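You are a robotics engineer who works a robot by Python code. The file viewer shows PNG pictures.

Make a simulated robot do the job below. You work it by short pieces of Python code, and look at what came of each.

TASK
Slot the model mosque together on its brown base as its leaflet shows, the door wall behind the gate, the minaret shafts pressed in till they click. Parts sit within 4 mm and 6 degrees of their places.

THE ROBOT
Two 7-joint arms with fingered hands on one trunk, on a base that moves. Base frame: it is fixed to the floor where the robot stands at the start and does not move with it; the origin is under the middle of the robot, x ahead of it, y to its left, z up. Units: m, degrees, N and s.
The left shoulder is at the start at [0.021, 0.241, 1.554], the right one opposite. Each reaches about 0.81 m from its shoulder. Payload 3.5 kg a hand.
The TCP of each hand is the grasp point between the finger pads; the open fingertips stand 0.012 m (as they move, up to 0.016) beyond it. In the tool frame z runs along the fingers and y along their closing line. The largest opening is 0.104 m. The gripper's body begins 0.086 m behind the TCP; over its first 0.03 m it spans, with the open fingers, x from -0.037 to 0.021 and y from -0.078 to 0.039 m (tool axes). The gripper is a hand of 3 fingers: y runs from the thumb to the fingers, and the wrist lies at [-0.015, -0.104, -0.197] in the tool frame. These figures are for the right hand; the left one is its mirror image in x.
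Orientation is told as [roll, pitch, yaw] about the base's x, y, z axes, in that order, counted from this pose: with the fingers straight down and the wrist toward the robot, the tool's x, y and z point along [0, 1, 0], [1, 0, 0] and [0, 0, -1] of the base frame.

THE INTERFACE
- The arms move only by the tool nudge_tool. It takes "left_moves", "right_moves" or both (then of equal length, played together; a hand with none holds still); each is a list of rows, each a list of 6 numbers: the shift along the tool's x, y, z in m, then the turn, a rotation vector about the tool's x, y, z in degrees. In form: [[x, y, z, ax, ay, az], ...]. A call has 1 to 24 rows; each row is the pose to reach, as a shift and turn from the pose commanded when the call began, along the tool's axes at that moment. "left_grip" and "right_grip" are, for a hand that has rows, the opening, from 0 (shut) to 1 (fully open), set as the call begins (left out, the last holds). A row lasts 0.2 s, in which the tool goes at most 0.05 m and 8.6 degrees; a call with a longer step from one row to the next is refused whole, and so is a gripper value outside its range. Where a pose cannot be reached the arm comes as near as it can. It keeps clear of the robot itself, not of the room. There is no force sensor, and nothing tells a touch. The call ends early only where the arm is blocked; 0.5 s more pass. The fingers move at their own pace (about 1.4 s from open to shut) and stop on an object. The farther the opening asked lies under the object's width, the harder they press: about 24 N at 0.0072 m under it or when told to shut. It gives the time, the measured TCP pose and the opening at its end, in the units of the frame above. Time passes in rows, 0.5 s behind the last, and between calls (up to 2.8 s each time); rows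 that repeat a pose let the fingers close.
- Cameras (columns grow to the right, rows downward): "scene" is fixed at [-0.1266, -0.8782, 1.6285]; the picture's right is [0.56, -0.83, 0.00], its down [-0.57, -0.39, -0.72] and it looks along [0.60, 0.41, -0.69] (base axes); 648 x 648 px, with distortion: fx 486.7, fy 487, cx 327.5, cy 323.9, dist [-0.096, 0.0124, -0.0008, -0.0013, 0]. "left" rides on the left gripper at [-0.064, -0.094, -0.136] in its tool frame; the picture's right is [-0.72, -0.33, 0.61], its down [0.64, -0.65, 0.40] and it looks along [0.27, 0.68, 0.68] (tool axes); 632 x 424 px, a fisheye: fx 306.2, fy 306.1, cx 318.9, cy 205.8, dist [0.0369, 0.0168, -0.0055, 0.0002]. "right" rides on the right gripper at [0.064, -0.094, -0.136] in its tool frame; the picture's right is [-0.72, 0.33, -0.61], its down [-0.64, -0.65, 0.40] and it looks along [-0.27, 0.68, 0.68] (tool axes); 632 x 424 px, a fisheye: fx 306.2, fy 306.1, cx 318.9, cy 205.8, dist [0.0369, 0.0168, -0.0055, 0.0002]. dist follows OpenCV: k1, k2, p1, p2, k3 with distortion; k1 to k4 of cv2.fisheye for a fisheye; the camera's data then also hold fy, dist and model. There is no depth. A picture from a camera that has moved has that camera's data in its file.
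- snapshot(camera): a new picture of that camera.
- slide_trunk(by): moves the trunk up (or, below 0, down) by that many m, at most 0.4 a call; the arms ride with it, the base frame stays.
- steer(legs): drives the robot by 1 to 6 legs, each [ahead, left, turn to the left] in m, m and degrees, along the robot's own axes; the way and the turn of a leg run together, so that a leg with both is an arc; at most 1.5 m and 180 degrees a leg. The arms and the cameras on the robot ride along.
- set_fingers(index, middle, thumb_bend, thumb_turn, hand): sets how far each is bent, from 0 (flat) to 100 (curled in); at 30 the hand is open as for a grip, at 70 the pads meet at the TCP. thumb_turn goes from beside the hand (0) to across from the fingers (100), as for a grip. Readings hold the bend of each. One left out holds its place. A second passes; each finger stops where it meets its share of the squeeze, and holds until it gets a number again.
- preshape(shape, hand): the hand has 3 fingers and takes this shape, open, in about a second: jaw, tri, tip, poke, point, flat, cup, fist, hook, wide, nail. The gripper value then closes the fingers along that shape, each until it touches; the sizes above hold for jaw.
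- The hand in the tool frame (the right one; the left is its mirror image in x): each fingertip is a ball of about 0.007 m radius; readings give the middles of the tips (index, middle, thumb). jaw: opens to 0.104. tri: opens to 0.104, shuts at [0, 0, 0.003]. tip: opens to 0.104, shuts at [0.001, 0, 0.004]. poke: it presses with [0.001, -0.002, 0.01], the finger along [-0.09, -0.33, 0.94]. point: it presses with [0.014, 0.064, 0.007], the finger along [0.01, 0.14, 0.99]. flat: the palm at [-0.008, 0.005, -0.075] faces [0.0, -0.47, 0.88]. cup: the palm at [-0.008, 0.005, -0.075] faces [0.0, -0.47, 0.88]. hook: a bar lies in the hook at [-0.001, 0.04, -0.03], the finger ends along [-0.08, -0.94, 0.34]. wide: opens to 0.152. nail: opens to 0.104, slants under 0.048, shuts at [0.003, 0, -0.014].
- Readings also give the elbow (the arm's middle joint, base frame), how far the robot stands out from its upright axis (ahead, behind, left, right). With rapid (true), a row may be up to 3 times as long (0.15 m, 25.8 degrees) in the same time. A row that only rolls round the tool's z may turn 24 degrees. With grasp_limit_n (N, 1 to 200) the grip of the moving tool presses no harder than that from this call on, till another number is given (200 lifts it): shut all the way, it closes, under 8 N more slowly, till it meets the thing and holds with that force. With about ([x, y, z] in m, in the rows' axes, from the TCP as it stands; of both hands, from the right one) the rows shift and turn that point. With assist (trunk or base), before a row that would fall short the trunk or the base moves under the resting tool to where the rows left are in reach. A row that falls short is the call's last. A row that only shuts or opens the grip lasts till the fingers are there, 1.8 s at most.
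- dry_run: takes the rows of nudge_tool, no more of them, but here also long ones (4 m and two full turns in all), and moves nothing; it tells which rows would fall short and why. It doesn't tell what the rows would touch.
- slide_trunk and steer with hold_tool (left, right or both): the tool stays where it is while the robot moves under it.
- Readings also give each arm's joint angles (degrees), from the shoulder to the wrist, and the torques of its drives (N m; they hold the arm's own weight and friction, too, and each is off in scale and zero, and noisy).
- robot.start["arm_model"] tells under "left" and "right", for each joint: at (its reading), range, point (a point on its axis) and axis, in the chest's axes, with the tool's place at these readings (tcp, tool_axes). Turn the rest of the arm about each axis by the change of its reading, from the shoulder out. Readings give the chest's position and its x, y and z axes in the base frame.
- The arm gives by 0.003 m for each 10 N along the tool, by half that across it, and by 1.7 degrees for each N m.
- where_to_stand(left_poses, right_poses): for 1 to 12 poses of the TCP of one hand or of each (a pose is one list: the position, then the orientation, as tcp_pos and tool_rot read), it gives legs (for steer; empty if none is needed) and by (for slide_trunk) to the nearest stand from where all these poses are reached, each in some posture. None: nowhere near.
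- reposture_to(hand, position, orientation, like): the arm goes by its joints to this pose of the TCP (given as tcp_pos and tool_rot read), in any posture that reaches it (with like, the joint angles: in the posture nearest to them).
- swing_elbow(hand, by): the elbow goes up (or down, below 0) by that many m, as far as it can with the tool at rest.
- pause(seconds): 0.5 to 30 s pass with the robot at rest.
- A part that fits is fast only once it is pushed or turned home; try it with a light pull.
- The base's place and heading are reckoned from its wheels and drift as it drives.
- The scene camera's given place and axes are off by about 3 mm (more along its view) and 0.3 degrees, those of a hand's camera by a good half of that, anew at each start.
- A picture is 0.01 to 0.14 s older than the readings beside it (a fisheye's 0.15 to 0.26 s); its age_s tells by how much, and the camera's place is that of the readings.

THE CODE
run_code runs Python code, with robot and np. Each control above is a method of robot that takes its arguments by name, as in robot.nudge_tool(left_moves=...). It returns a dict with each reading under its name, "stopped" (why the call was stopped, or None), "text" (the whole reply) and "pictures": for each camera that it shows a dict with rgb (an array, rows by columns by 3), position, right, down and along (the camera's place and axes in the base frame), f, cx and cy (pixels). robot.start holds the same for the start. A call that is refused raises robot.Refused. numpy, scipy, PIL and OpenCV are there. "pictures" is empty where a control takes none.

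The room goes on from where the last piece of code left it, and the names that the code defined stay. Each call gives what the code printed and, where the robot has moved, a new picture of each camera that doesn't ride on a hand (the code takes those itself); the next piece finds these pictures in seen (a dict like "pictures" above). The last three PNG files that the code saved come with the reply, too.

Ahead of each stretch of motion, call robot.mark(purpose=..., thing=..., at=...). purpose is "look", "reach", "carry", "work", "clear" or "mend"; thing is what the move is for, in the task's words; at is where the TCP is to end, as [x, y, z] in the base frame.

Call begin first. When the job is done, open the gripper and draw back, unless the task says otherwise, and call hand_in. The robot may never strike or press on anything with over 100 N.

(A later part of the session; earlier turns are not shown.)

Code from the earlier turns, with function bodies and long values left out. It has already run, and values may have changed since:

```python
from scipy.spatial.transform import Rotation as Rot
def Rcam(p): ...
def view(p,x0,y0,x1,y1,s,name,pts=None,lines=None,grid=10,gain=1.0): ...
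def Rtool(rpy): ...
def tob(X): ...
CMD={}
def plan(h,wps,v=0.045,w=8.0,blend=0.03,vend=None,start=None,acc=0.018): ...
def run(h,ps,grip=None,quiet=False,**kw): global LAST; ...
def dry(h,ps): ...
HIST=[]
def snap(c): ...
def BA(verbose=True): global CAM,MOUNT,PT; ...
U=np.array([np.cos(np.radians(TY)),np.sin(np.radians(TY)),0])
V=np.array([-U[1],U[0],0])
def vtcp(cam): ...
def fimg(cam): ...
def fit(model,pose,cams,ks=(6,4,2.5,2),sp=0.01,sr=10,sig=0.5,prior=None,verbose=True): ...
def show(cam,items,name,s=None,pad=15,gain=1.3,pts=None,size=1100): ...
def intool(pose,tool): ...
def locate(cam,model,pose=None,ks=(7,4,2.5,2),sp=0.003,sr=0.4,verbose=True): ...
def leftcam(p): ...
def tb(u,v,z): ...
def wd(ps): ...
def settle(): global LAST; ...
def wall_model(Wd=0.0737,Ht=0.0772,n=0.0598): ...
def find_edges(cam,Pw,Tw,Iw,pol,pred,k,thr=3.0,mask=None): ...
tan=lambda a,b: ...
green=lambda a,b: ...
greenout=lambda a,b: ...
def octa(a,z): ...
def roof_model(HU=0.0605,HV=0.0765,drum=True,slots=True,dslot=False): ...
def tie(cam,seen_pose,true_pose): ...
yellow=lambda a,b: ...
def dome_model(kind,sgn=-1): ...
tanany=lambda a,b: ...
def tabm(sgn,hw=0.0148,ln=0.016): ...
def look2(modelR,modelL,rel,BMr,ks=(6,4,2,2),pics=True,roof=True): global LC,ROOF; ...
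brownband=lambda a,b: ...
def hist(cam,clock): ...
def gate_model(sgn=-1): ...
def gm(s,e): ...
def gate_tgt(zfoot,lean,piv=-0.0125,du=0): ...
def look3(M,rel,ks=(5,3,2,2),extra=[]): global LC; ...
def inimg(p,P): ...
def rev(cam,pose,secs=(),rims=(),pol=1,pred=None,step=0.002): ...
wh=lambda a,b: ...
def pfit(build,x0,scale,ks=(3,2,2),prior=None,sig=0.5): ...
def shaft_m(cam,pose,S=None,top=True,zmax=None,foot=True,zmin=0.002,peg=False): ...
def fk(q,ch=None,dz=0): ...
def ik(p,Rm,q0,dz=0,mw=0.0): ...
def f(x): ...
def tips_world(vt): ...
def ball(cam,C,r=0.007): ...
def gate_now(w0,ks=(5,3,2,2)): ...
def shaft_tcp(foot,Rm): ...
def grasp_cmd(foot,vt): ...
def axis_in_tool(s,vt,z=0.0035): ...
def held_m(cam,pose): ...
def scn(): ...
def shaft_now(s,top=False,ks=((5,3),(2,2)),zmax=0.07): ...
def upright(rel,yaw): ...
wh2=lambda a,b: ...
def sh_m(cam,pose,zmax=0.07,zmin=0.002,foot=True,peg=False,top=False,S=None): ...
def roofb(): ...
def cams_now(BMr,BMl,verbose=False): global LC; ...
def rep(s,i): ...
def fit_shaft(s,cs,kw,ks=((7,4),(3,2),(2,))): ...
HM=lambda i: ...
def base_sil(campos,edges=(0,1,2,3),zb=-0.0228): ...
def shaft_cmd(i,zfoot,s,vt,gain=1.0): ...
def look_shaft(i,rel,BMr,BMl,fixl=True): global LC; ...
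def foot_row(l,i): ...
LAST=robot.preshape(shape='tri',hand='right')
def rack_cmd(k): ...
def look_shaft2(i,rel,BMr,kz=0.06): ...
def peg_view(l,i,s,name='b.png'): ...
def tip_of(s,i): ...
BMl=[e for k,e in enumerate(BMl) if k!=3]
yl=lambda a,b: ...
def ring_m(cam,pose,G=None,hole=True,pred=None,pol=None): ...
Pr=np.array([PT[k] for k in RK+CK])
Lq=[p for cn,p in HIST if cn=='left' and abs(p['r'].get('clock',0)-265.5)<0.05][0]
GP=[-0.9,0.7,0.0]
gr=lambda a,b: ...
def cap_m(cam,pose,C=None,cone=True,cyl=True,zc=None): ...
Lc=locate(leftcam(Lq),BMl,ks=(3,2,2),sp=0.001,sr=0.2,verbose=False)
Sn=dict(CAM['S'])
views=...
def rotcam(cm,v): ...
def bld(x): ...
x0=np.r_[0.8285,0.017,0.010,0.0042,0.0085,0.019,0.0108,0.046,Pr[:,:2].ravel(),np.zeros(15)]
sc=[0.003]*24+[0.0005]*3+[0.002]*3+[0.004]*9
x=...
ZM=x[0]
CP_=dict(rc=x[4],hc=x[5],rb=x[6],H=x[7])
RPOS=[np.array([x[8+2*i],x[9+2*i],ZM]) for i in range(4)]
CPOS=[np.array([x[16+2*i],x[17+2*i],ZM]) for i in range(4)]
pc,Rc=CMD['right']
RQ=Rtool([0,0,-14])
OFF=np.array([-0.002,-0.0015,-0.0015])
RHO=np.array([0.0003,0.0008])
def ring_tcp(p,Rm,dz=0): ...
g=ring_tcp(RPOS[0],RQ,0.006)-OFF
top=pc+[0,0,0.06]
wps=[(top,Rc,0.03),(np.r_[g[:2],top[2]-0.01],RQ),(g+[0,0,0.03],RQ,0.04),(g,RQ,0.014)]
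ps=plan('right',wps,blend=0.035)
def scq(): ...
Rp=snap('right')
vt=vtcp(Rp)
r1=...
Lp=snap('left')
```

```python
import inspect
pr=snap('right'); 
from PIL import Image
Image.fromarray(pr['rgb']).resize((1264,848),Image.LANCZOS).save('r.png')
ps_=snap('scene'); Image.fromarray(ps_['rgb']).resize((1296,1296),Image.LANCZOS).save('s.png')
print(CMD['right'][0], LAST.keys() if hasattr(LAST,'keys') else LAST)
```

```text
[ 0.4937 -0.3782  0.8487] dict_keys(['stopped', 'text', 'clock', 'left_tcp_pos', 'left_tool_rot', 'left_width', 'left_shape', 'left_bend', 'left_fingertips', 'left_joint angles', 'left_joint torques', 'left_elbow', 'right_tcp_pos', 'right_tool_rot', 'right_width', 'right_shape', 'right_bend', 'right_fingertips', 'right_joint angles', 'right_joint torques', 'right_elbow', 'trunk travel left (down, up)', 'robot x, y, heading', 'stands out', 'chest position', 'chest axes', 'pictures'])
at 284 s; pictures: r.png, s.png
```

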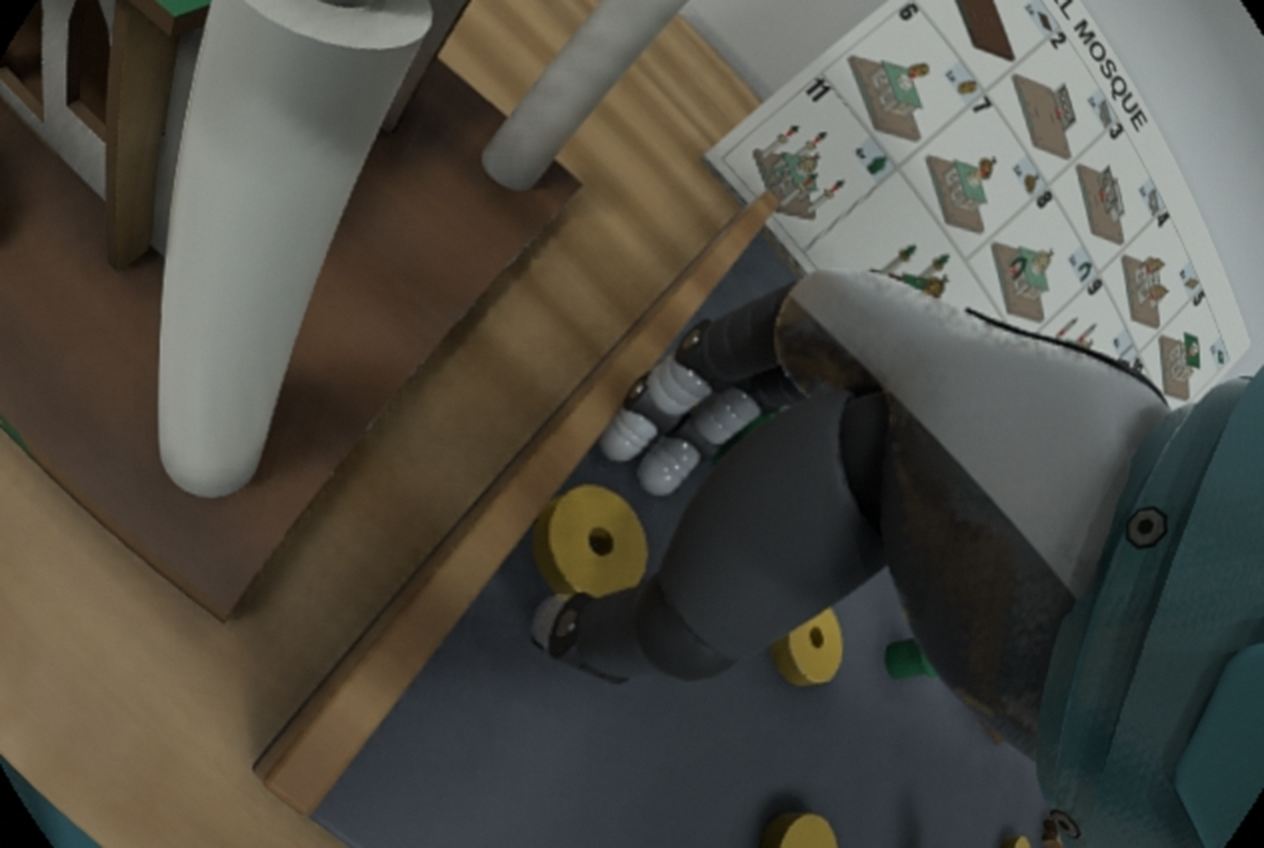

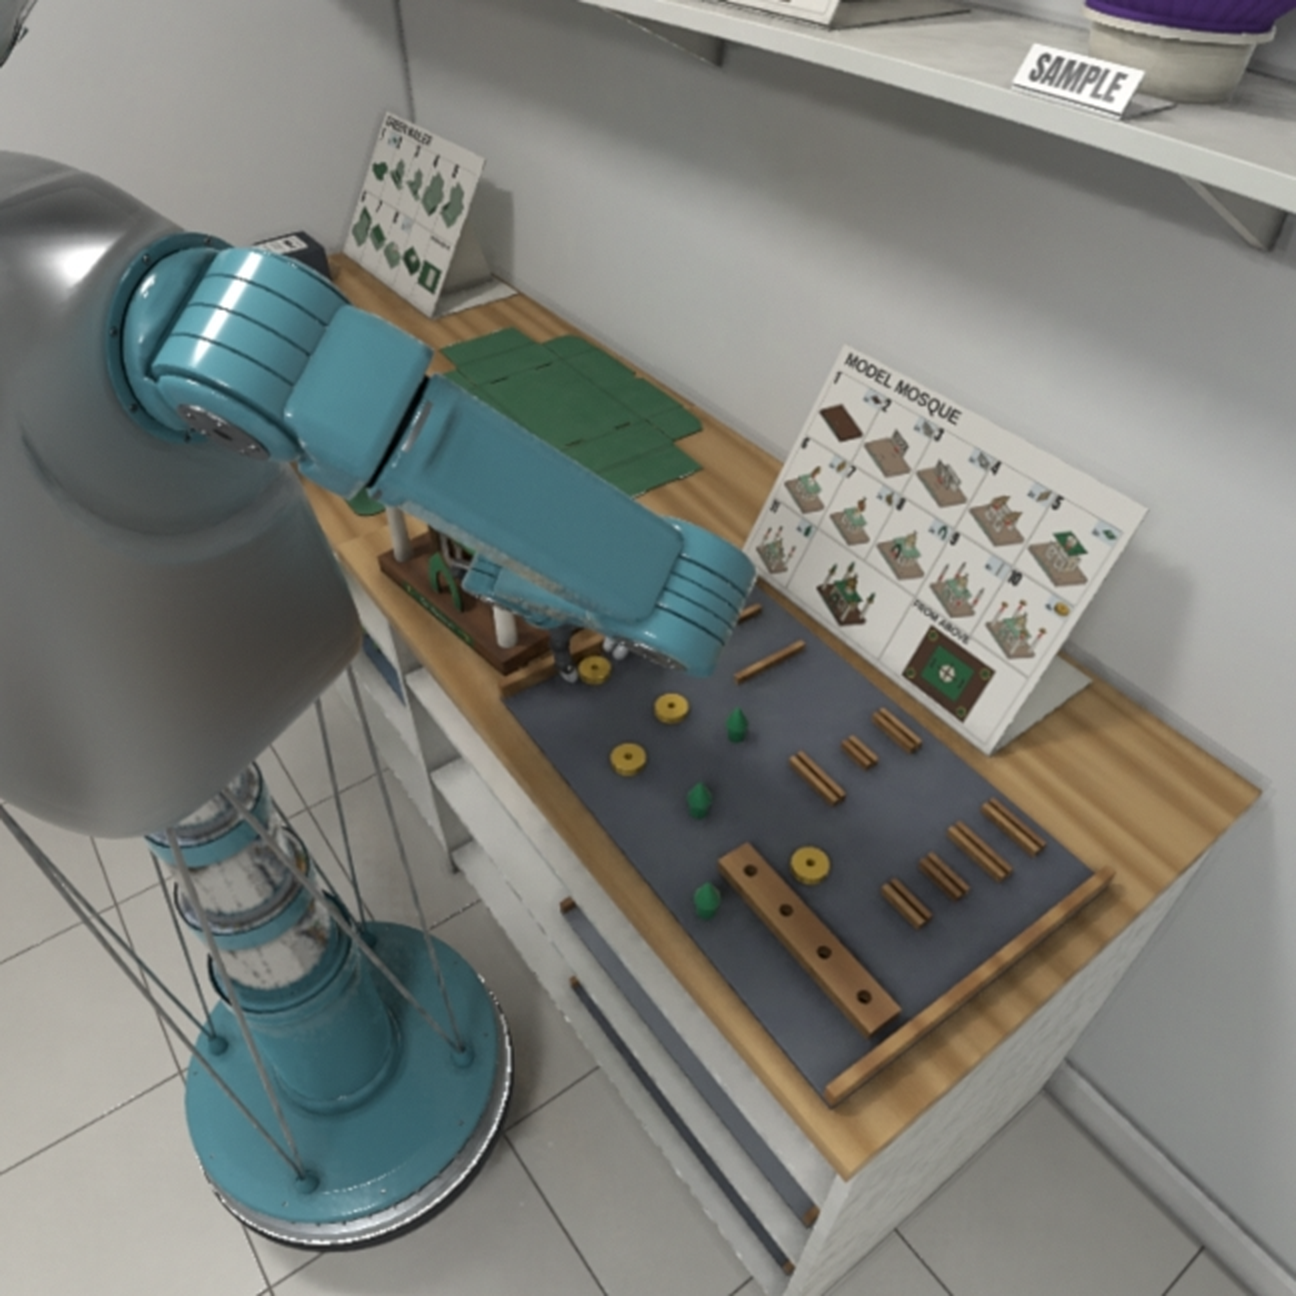

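```python
pl=snap('left'); Image.fromarray(pl['rgb']).resize((1264,848),Image.LANCZOS).save('l.png')
print(LAST['right_tcp_pos'],LAST['right_tool_rot'],LAST['right_fingertips'],LAST['right_width'])
print(RHO,OFF,RQ, RPOS)
print(ring_tcp(tb(0.597,-0.175,ZM),RQ))
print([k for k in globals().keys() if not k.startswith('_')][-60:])
```

```text
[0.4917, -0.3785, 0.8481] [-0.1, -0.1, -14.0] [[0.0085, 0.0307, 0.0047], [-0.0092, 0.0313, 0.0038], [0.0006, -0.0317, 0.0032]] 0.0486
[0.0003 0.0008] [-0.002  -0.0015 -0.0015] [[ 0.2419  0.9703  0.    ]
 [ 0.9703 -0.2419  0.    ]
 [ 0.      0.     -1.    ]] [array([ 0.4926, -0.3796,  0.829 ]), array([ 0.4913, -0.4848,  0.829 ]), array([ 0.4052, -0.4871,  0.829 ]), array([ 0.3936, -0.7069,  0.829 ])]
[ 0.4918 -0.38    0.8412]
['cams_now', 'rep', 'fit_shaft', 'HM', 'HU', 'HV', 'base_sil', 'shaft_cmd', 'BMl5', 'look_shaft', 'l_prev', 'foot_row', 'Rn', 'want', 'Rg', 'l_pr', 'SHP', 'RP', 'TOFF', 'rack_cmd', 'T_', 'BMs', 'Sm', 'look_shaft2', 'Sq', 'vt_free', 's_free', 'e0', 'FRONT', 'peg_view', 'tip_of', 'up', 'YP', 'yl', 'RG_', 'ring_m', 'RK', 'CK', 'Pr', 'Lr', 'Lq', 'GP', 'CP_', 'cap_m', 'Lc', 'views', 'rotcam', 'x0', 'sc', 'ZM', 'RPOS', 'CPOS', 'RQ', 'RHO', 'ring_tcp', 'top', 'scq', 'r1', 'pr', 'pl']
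at 284 s; pictures: l.png
```

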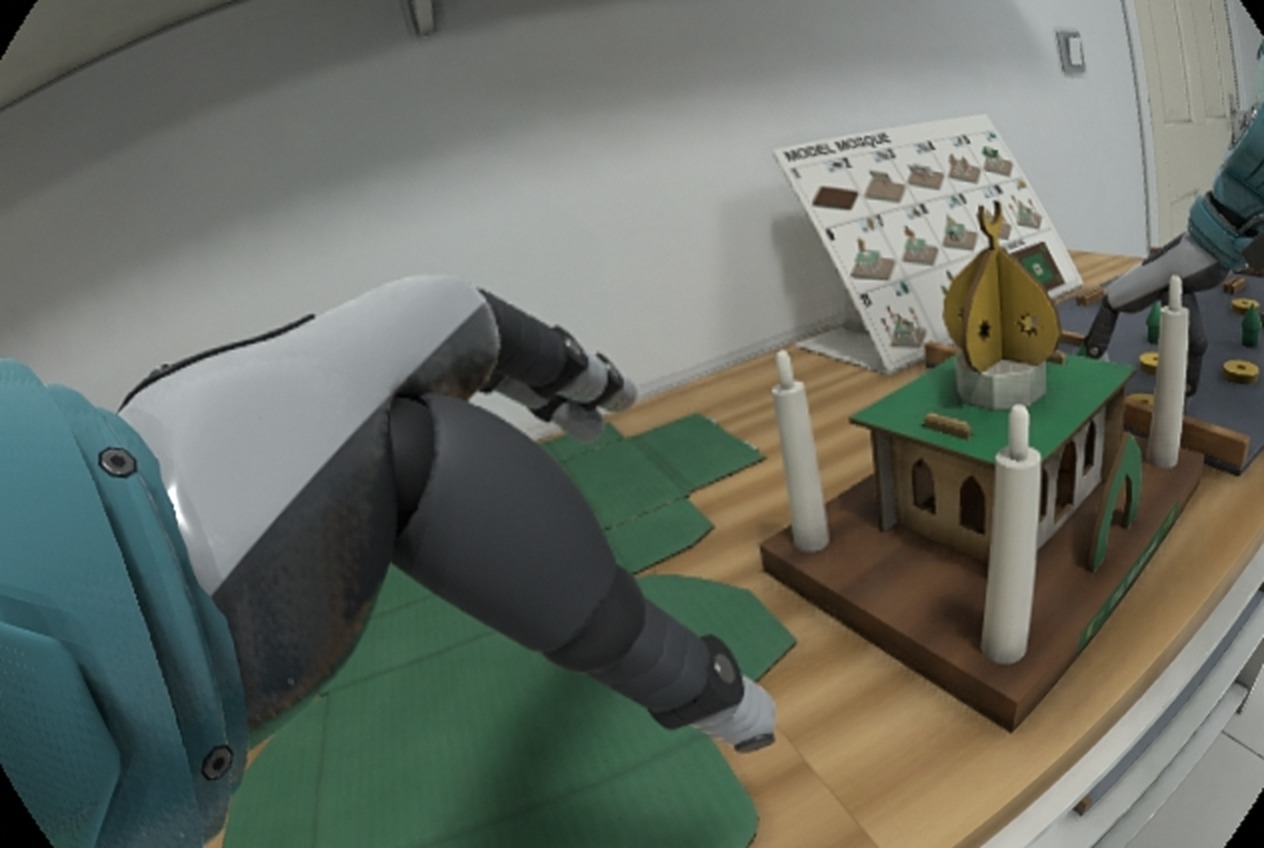

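```python
robot.mark(purpose='reach',thing='balcony ring',at=[0.4918,-0.379,0.842])
tgt=np.array([0.4937,-0.3786,0.8427])
ps=plan('right',[(tgt,RQ,0.004)])
print(len(ps))
run('right',ps); settle()
pr=snap('right'); 
print(LAST['right_tcp_pos'],LAST['right_tool_rot'],LAST['right_fingertips'],LAST['right_joint torques'])
print(r1)
```

```text
2
t=284.6 right stop=None cmd=[ 0.4937 -0.3786  0.8427] rpy=[  0.   0. -14.] err(mm)=[-1.1 -1.9 -2.4] rot err=[-0.1 -0.2 -0.1] w=0.0476 q=[31.7, 47.4, -84.7, 105.1, -2.2, -70.8, 105.4] elbow=[0.3079, -0.602, 1.1762]
t=285.1 right stop=None cmd=[ 0.4937 -0.3786  0.8427] rpy=[  0.   0. -14.] err(mm)=[-1.5 -2.  -2.7] rot err=[-0.1 -0.2 -0.1] w=0.0485 q=[31.7, 47.4, -84.7, 105.1, -2.2, -70.7, 105.5] elbow=[0.3079, -0.602, 1.1762]
[0.4922, -0.3806, 0.84] [-0.1, -0.2, -14.1] [[0.0088, 0.0309, 0.0039], [-0.0092, 0.0313, 0.0038], [0.0006, -0.0317, 0.0032]] [6.75, 2.32, 3.99, 4.65, -0.75, 0.38, 0.01]
(array([ 0.4916, -0.379 ,  0.8308]), array([[ 1.    , -0.0002, -0.0049],
       [ 0.0002,  1.    ,  0.0012],
       [ 0.0049, -0.0012,  1.    ]]))
at 285 s; pictures: scene
```

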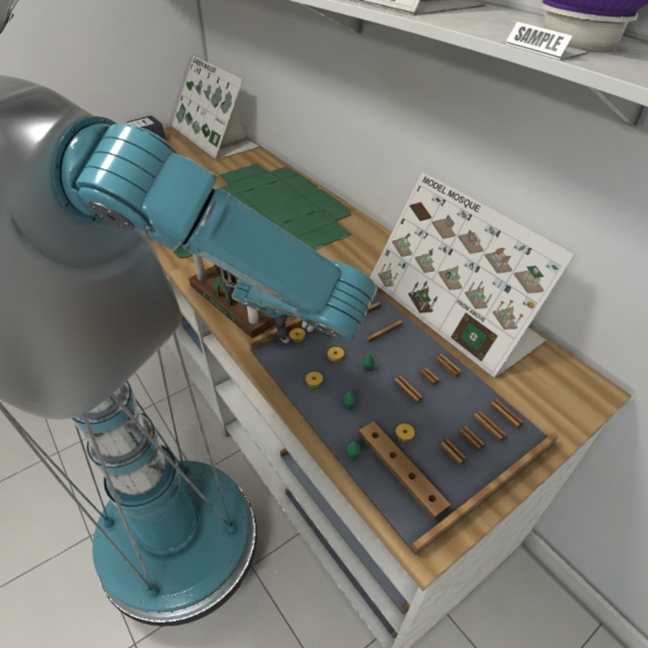

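```python
def tool_now():
    return (np.array(LAST['right_tcp_pos']),Rtool(LAST['right_tool_rot']))
T=tool_now()
p=(np.array([0.4916,-0.379,0.8300]),np.eye(3))
for _ in range(2):
    p=fit(ring_m(pr,p),p,[pr],ks=(5,3,2),sp=0.004,sr=0.3)
    if isinstance(p[0],tuple): p=p[0]
print(p[0], intool(p,T)[0]*1000)
show(pr,[(ring_m(pr,p),p)],'r.png',pad=60)
```

```text
fit n [99] mad px [0.13] sd mm [0.21 0.22 0.35] deg [0.27 0.27 0.3 ]
  fit n [99] mad px [0.12] sd mm [0.21 0.22 0.35] deg [0.27 0.27 0.3 ]
[ 0.4907 -0.3798  0.8308] [ 0.4772 -1.6745  9.228 ]
at 285 s; pictures: r.png
```

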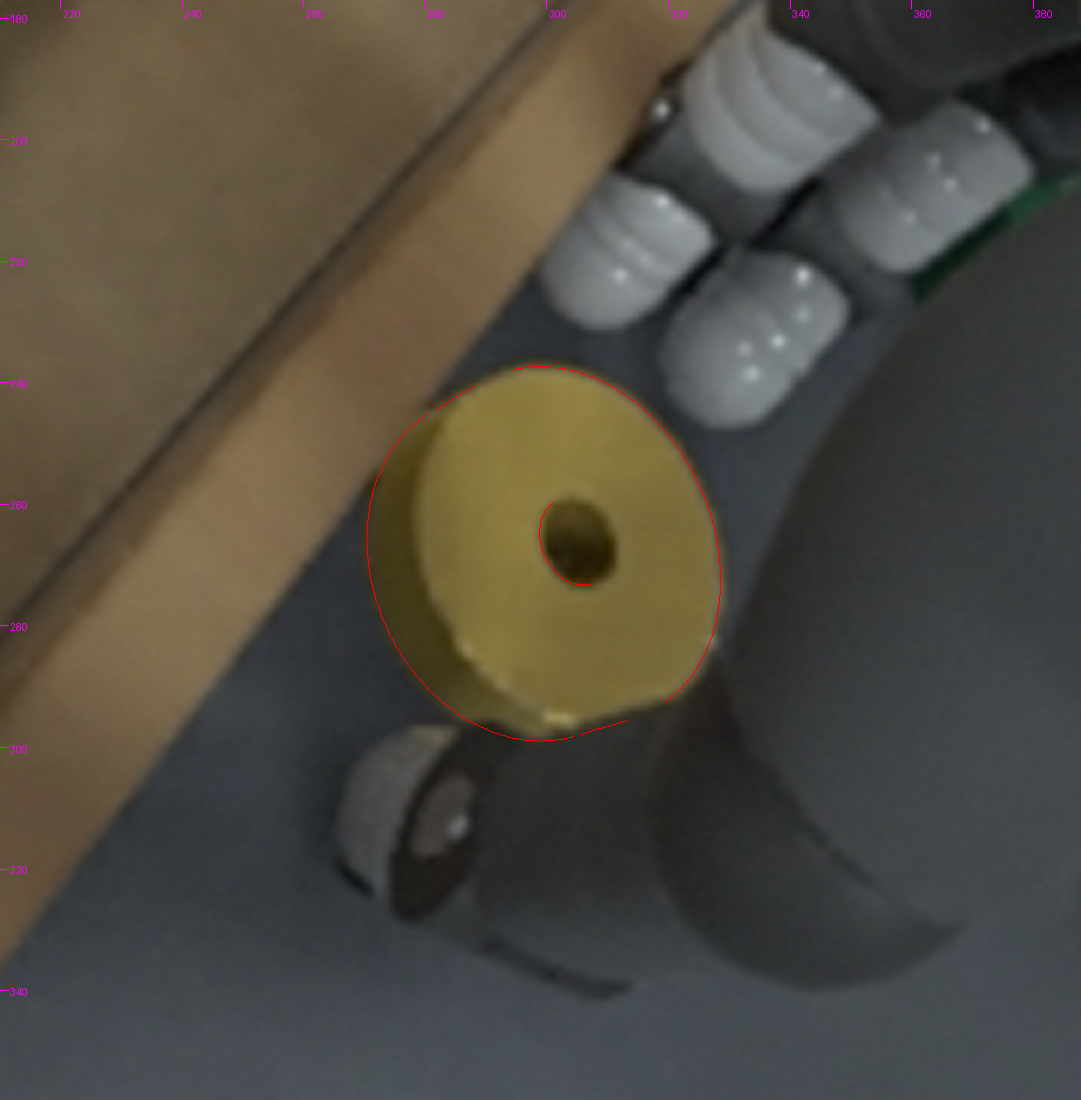

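```python
run('right',[CMD['right']],grip=0.0,grasp_limit_n=8); settle()
pr=snap('right'); T=tool_now()
print(LAST['right_tcp_pos'],LAST['right_tool_rot'],LAST['right_fingertips'],LAST['right_width'])
for _ in range(2):
    p=fit(ring_m(pr,p),p,[pr],ks=(5,3,2),sp=0.004,sr=3)
print(p[0], intool(p,T)[0]*1000, p[1][:,2])
show(pr,[(ring_m(pr,p),p)],'r.png',pad=60)
```

```text
t=286.4 right stop=None cmd=[ 0.4937 -0.3786  0.8427] rpy=[  0.   0. -14.] err(mm)=[-1.7 -1.2 -3.1] rot err=[-0.1 -0.1 -0.1] w=0.0288 q=[31.8, 47.3, -84.7, 105.1, -2.1, -70.7, 105.4] elbow=[0.3079, -0.602, 1.1762]
t=286.9 right stop=None cmd=[ 0.4937 -0.3786  0.8427] rpy=[  0.   0. -14.] err(mm)=[-1.8 -0.9 -3.2] rot err=[-0.1 -0.1 -0. ] w=0.0237 q=[31.8, 47.3, -84.7, 105.1, -2.1, -70.7, 105.3] elbow=[0.3142, -0.5992, 1.1722]
[0.4919, -0.3795, 0.8395] [-0.1, -0.1, -14.0] [[0.0086, 0.0112, 0.0053], [-0.0079, 0.0226, 0.0044], [-0.0001, -0.0254, 0.0025]] 0.0237
  fit n [44] mad px [0.2] sd mm [1.04 0.96 1.6 ] deg [0.94 1.23 2.91]
  fit n [43] mad px [0.21] sd mm [1.07 0.99 1.64] deg [0.91 1.26 3.  ]
[ 0.4871 -0.385   0.8295] [-6.4955 -3.3075  9.96  ] [ 0.0043 -0.0073  1.    ]
at 287 s; pictures: scene, r.png
```

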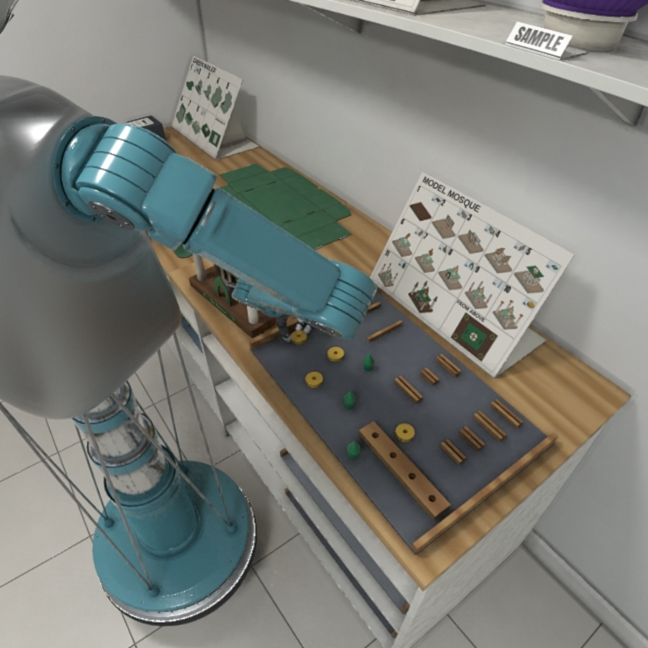

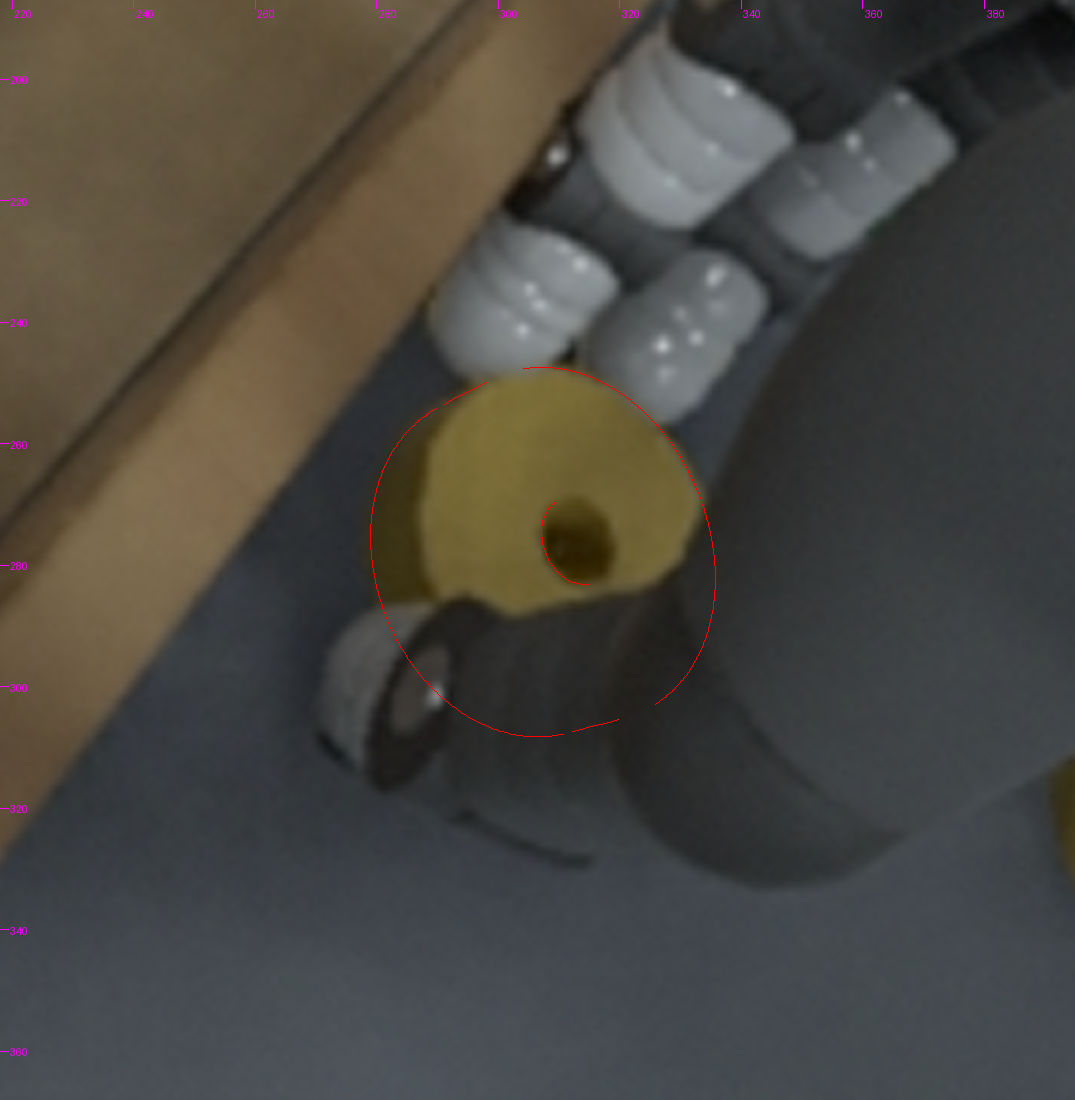

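```python
r=robot.snapshot(camera='right')
print({k:r[k] for k in r if k.startswith('right') or k=='clock'})
pr=snap('right')
for _ in range(2):
    p=fit(ring_m(pr,p),p,[pr],ks=(7,4,2),sp=0.006,sr=3)
print(p[0], intool(p,T)[0]*1000, p[1][:,2])
show(pr,[(ring_m(pr,p),p)],'r.png',pad=60)
```

```text
{}
  fit n [46] mad px [0.19] sd mm [1.1  1.01 1.69] deg [0.9  1.27 3.  ]
  fit n [45] mad px [0.19] sd mm [1.12 1.03 1.72] deg [0.9 1.3 3. ]
[ 0.4869 -0.3847  0.83  ] [-6.2359 -3.6472  9.493 ] [ 0.0044 -0.0105  0.9999]
at 287 s; pictures: r.png
```

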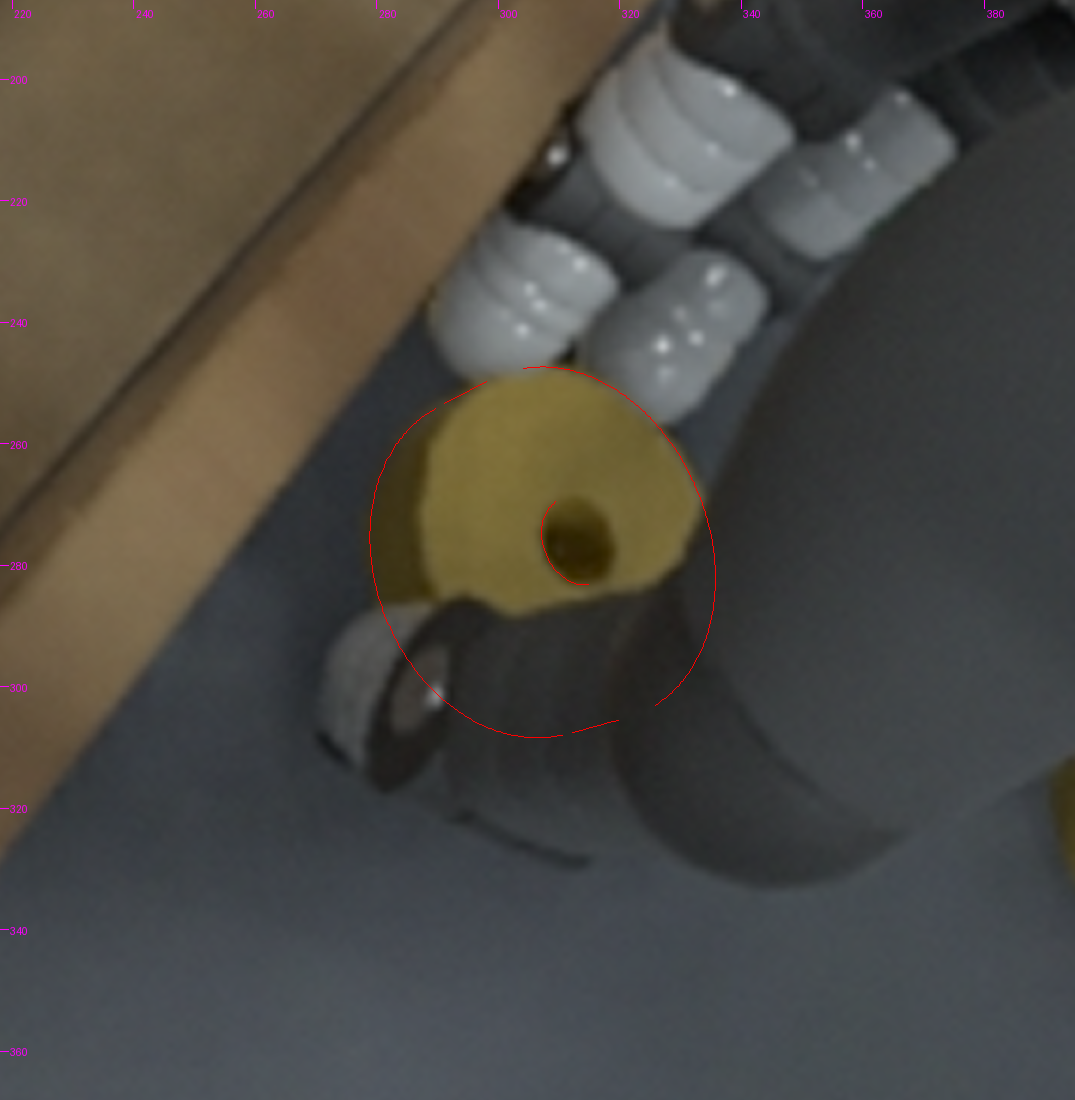

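```python
robot.mark(purpose='mend',thing='balcony ring',at=[0.487,-0.386,0.840])
run('right',[CMD['right']],grip=0.46)
pr=snap('right'); T=tool_now()
for _ in range(2):
    p=fit(ring_m(pr,p),p,[pr],ks=(7,4,2),sp=0.006,sr=0.5)
rel=intool(p,T)[0]; print(p[0], rel*1000, LAST['right_fingertips'])
show(pr,[(ring_m(pr,p),p)],'r.png',pad=60)
```

```text
t=288.2 right stop=None cmd=[ 0.4937 -0.3786  0.8427] rpy=[  0.   0. -14.] err(mm)=[-1.8 -1.7 -3.1] rot err=[-0.1 -0.2 -0.1] w=0.049 q=[31.7, 47.4, -84.7, 105.1, -2.2, -70.7, 105.4] elbow=[0.31, -0.6005, 1.1785]
  fit n [41] mad px [0.12] sd mm [0.61 0.62 0.99] deg [0.46 0.46 0.5 ]
  fit n [40] mad px [0.13] sd mm [0.61 0.62 0.99] deg [0.46 0.46 0.5 ]
[ 0.4846 -0.3889  0.8318] [-10.1443  -4.9807   7.8112] [[0.0078, 0.0351, 0.0034], [-0.0086, 0.0314, 0.0038], [-0.0007, -0.0316, 0.0031]]
at 288 s; pictures: scene, r.png
```

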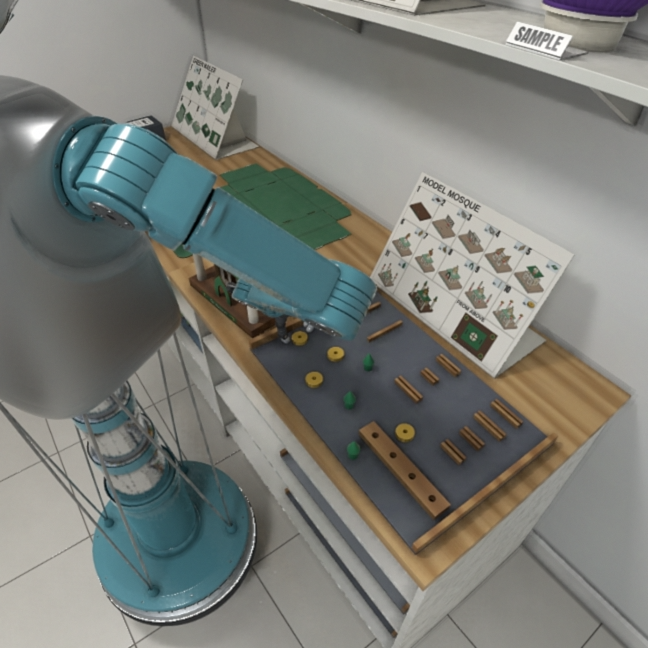

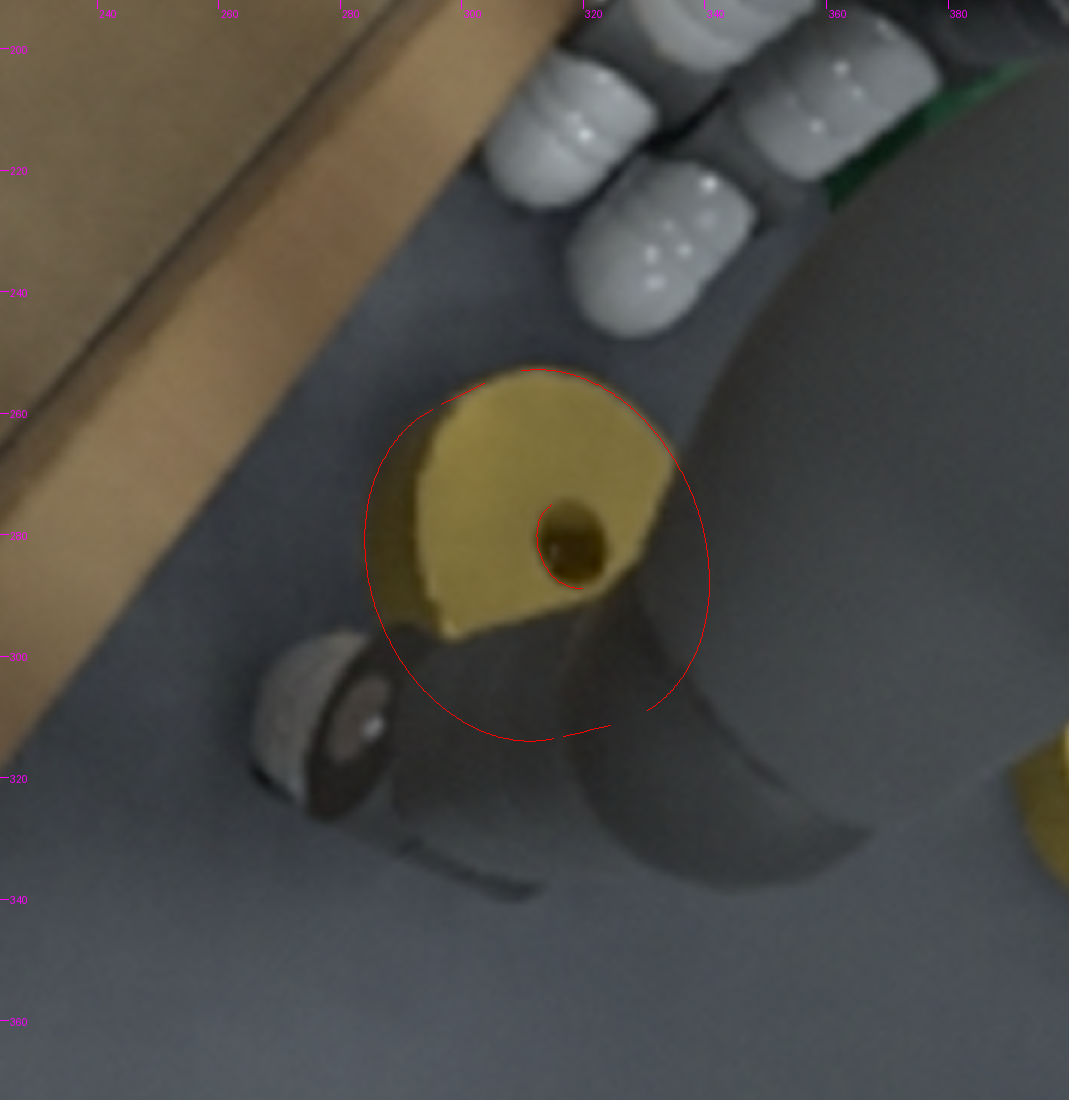

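```python
c=CMD['right'][0].copy()
d=RQ@np.array([-0.0135,-0.0033,0])
ps=[(c+0.6*d+np.array([0,0,0.0015]),RQ),(c+d+np.array([0,0,0.001]),RQ),(c+d+np.array([0,0,-0.0008]),RQ)]
run('right',ps); settle()
pr=snap('right'); T=tool_now()
p=(np.array([p[0][0],p[0][1],0.8306]),np.eye(3))
for _ in range(2):
    p=fit(ring_m(pr,p),p,[pr],ks=(5,3,2),sp=0.004,sr=0.3)
rel=intool(p,T)[0]; print(p[0], rel*1000, LAST['right_fingertips'],LAST['right_joint torques'])
show(pr,[(ring_m(pr,p),p)],'r.png',pad=60)
```

```text
t=289.3 right stop=None cmd=[ 0.4872 -0.3909  0.8419] rpy=[  0.   0. -14.] err(mm)=[-0.6 -1.8 -1. ] rot err=[-0.1 -0.2 -0. ] w=0.0468 q=[30.6, 49.6, -84.7, 106.3, -3.2, -69.6, 106.1] elbow=[0.3052, -0.6107, 1.1803]
t=289.8 right stop=None cmd=[ 0.4872 -0.3909  0.8419] rpy=[  0.   0. -14.] err(mm)=[-0.7 -1.6 -1. ] rot err=[-0.1 -0.2 -0. ] w=0.0469 q=[30.6, 49.6, -84.7, 106.3, -3.2, -69.7, 106.1] elbow=[0.3066, -0.6088, 1.1746]
  fit n [101] mad px [0.1] sd mm [0.18 0.19 0.3 ] deg [0.27 0.27 0.3 ]
  fit n [101] mad px [0.11] sd mm [0.18 0.19 0.3 ] deg [0.27 0.27 0.3 ]
[ 0.484  -0.3898  0.8296] [ 2.0746 -3.1064 11.3303] [[0.0094, 0.0318, 0.0038], [-0.0092, 0.0309, 0.004], [-0.0007, -0.0316, 0.0031]] [6.08, 3.64, 3.09, 3.78, -0.45, -0.22, -0.02]
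at 290 s; pictures: scene, r.png
```

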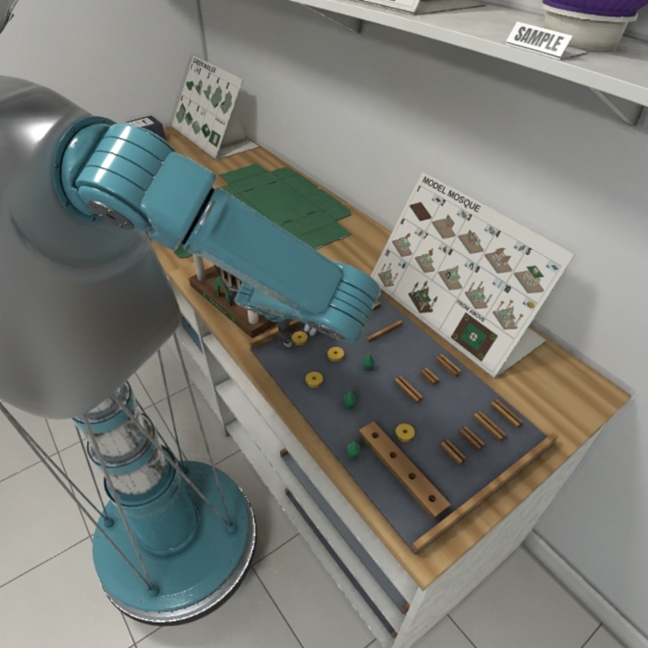

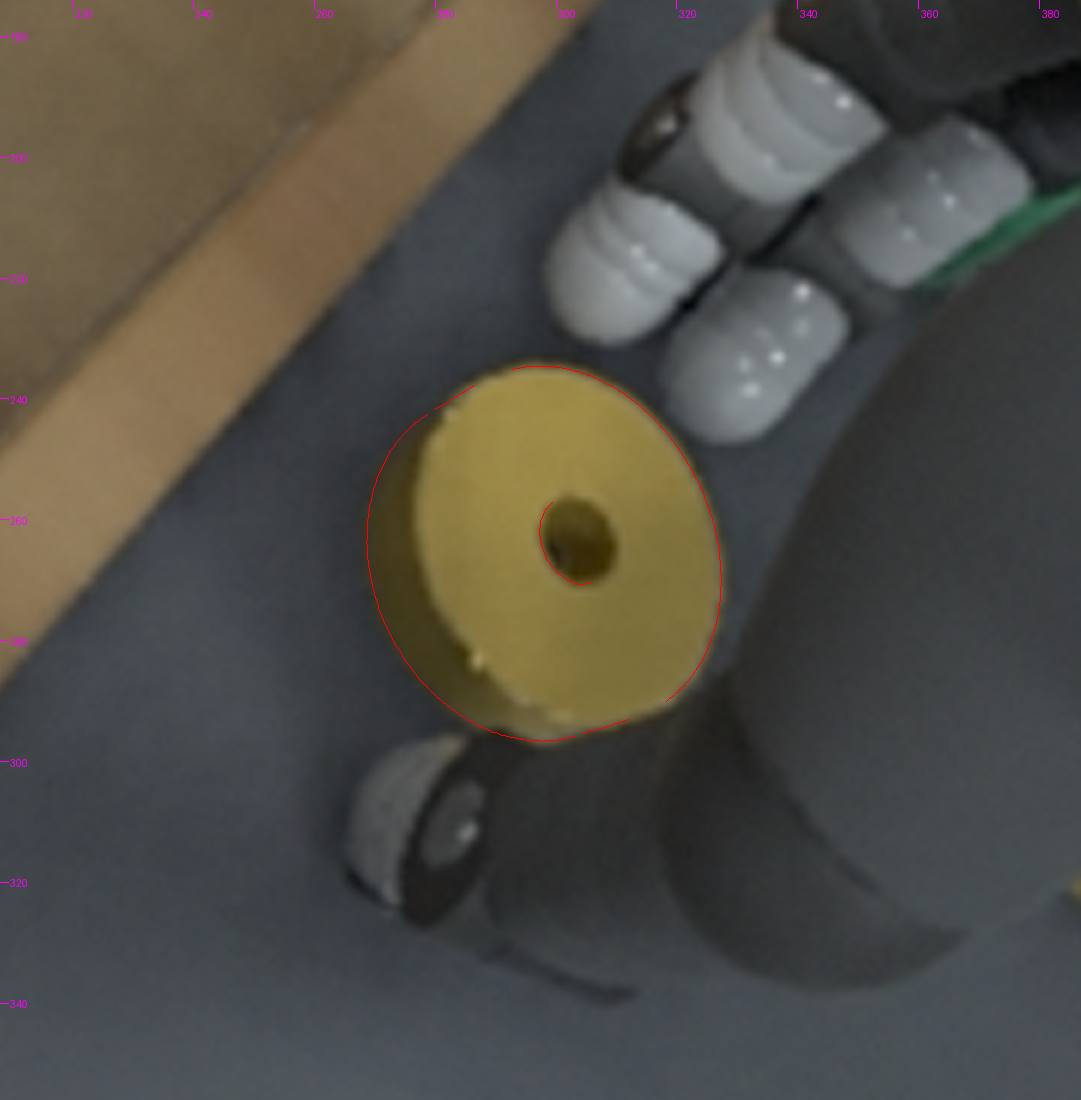

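```python
c=CMD['right'][0].copy()
d=RQ@np.array([0,-0.0015,0.003])
run('right',[(c+d,RQ)]); settle()
pr=snap('right'); T=tool_now()
for _ in range(2):
    p=fit(ring_m(pr,p),p,[pr],ks=(5,3,2),sp=0.004,sr=0.3)
rel=intool(p,T)[0]; print(p[0], rel*1000, LAST['right_fingertips'],LAST['right_joint torques'])
show(pr,[(ring_m(pr,p),p)],'r.png',pad=60)
```

```text
t=290.4 right stop=None cmd=[ 0.4858 -0.3905  0.8389] rpy=[  0.   0. -14.] err(mm)=[-1.5  0.   0.8] rot err=[-0.1  0.1  0. ] w=0.0476 q=[30.5, 49.5, -84.7, 106.4, -3.1, -69.6, 106.1] elbow=[0.3066, -0.6088, 1.1746]
t=290.9 right stop=None cmd=[ 0.4858 -0.3905  0.8389] rpy=[  0.   0. -14.] err(mm)=[-1.  -0.3  0.8] rot err=[-0.1  0.   0.1] w=0.047 q=[30.5, 49.5, -84.7, 106.3, -3.3, -69.7, 106.2] elbow=[0.3066, -0.6088, 1.1746]
  fit n [82] mad px [0.11] sd mm [0.2  0.24 0.34] deg [0.27 0.27 0.3 ]
  fit n [82] mad px [0.11] sd mm [0.2  0.24 0.34] deg [0.27 0.27 0.3 ]
[ 0.4841 -0.3899  0.8299] [ 0.7798 -0.8722  9.7731] [[0.0094, 0.0318, 0.0038], [-0.0086, 0.0306, 0.0038], [0.0007, -0.0321, 0.0026]] [4.62, 3.31, 2.51, 3.4, -0.09, -0.02, 0.0]
at 291 s; pictures: scene, r.png
```

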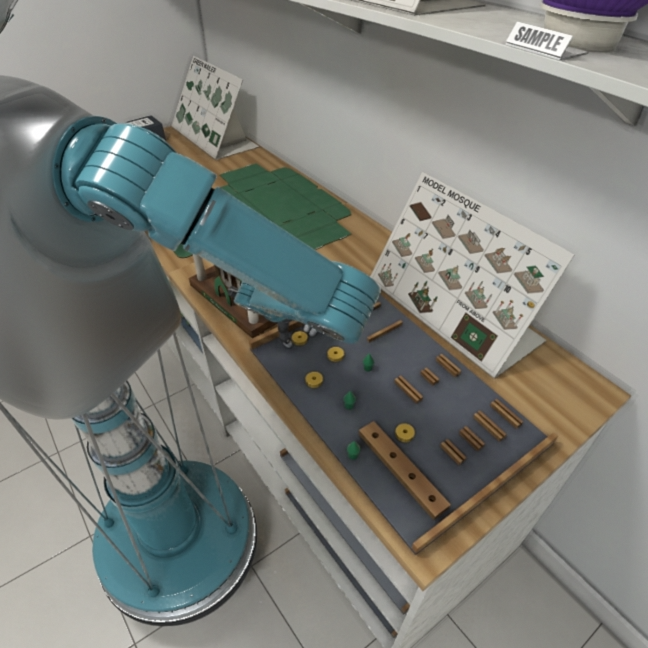

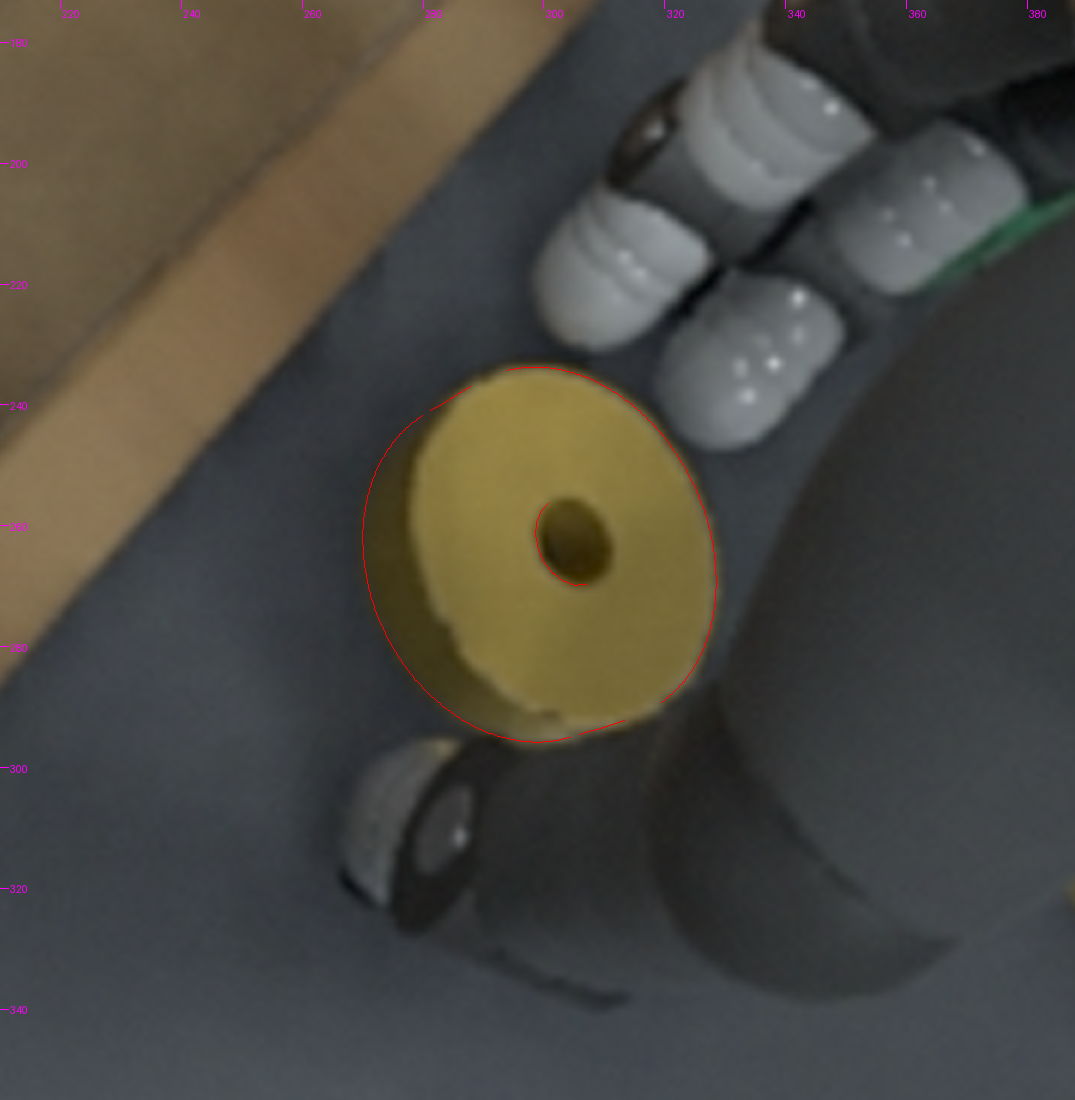

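```python
c=CMD['right'][0].copy()
d=RQ@np.array([-0.001,0,-0.001])
run('right',[(c+d,RQ),(c+d,RQ),(c+d,RQ)],grip=0.30,grasp_limit_n=8); print(LAST['right_fingertips']); settle()
pr=snap('right'); T=tool_now()
for _ in range(2):
    p=fit(ring_m(pr,p),p,[pr],ks=(5,3,2),sp=0.004,sr=1)
rel=intool(p,T)[0]; print(p[0], rel*1000, LAST['right_fingertips'],LAST['right_joint torques'])
show(pr,[(ring_m(pr,p),p)],'r.png',pad=60)
```

```text
t=291.9 right stop=None cmd=[ 0.4855 -0.3915  0.8399] rpy=[  0.   0. -14.] err(mm)=[-1.3 -0.9  1. ] rot err=[-0.  -0.1 -0. ] w=0.0342 q=[30.4, 49.9, -84.6, 106.6, -3.1, -69.4, 106.1] elbow=[0.305, -0.6084, 1.178]
[[0.0077, 0.0236, 0.0039], [-0.0096, 0.0227, 0.0044], [-0.0004, -0.0262, 0.0033]]
t=292.4 right stop=None cmd=[ 0.4855 -0.3915  0.8399] rpy=[  0.   0. -14.] err(mm)=[-2.2 -2.1  0.7] rot err=[-0.1 -0.2 -0.1] w=0.0307 q=[30.3, 49.7, -84.6, 106.4, -3.4, -69.6, 106.2] elbow=[0.3026, -0.6139, 1.176]
  fit n [71] mad px [0.2] sd mm [0.38 0.36 0.59] deg [0.65 0.65 1.  ]
  fit n [70] mad px [0.19] sd mm [0.38 0.37 0.59] deg [0.64 0.64 1.  ]
[ 0.4833 -0.3899  0.8295] [ 3.5694 -0.9336 11.1055] [[0.0094, 0.0205, 0.0043], [-0.0099, 0.0202, 0.0029], [-0.0001, -0.0223, 0.0014]] [5.53, 3.8, 2.66, 3.91, -0.08, 0.05, -0.07]
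at 292 s; pictures: scene, r.png
```

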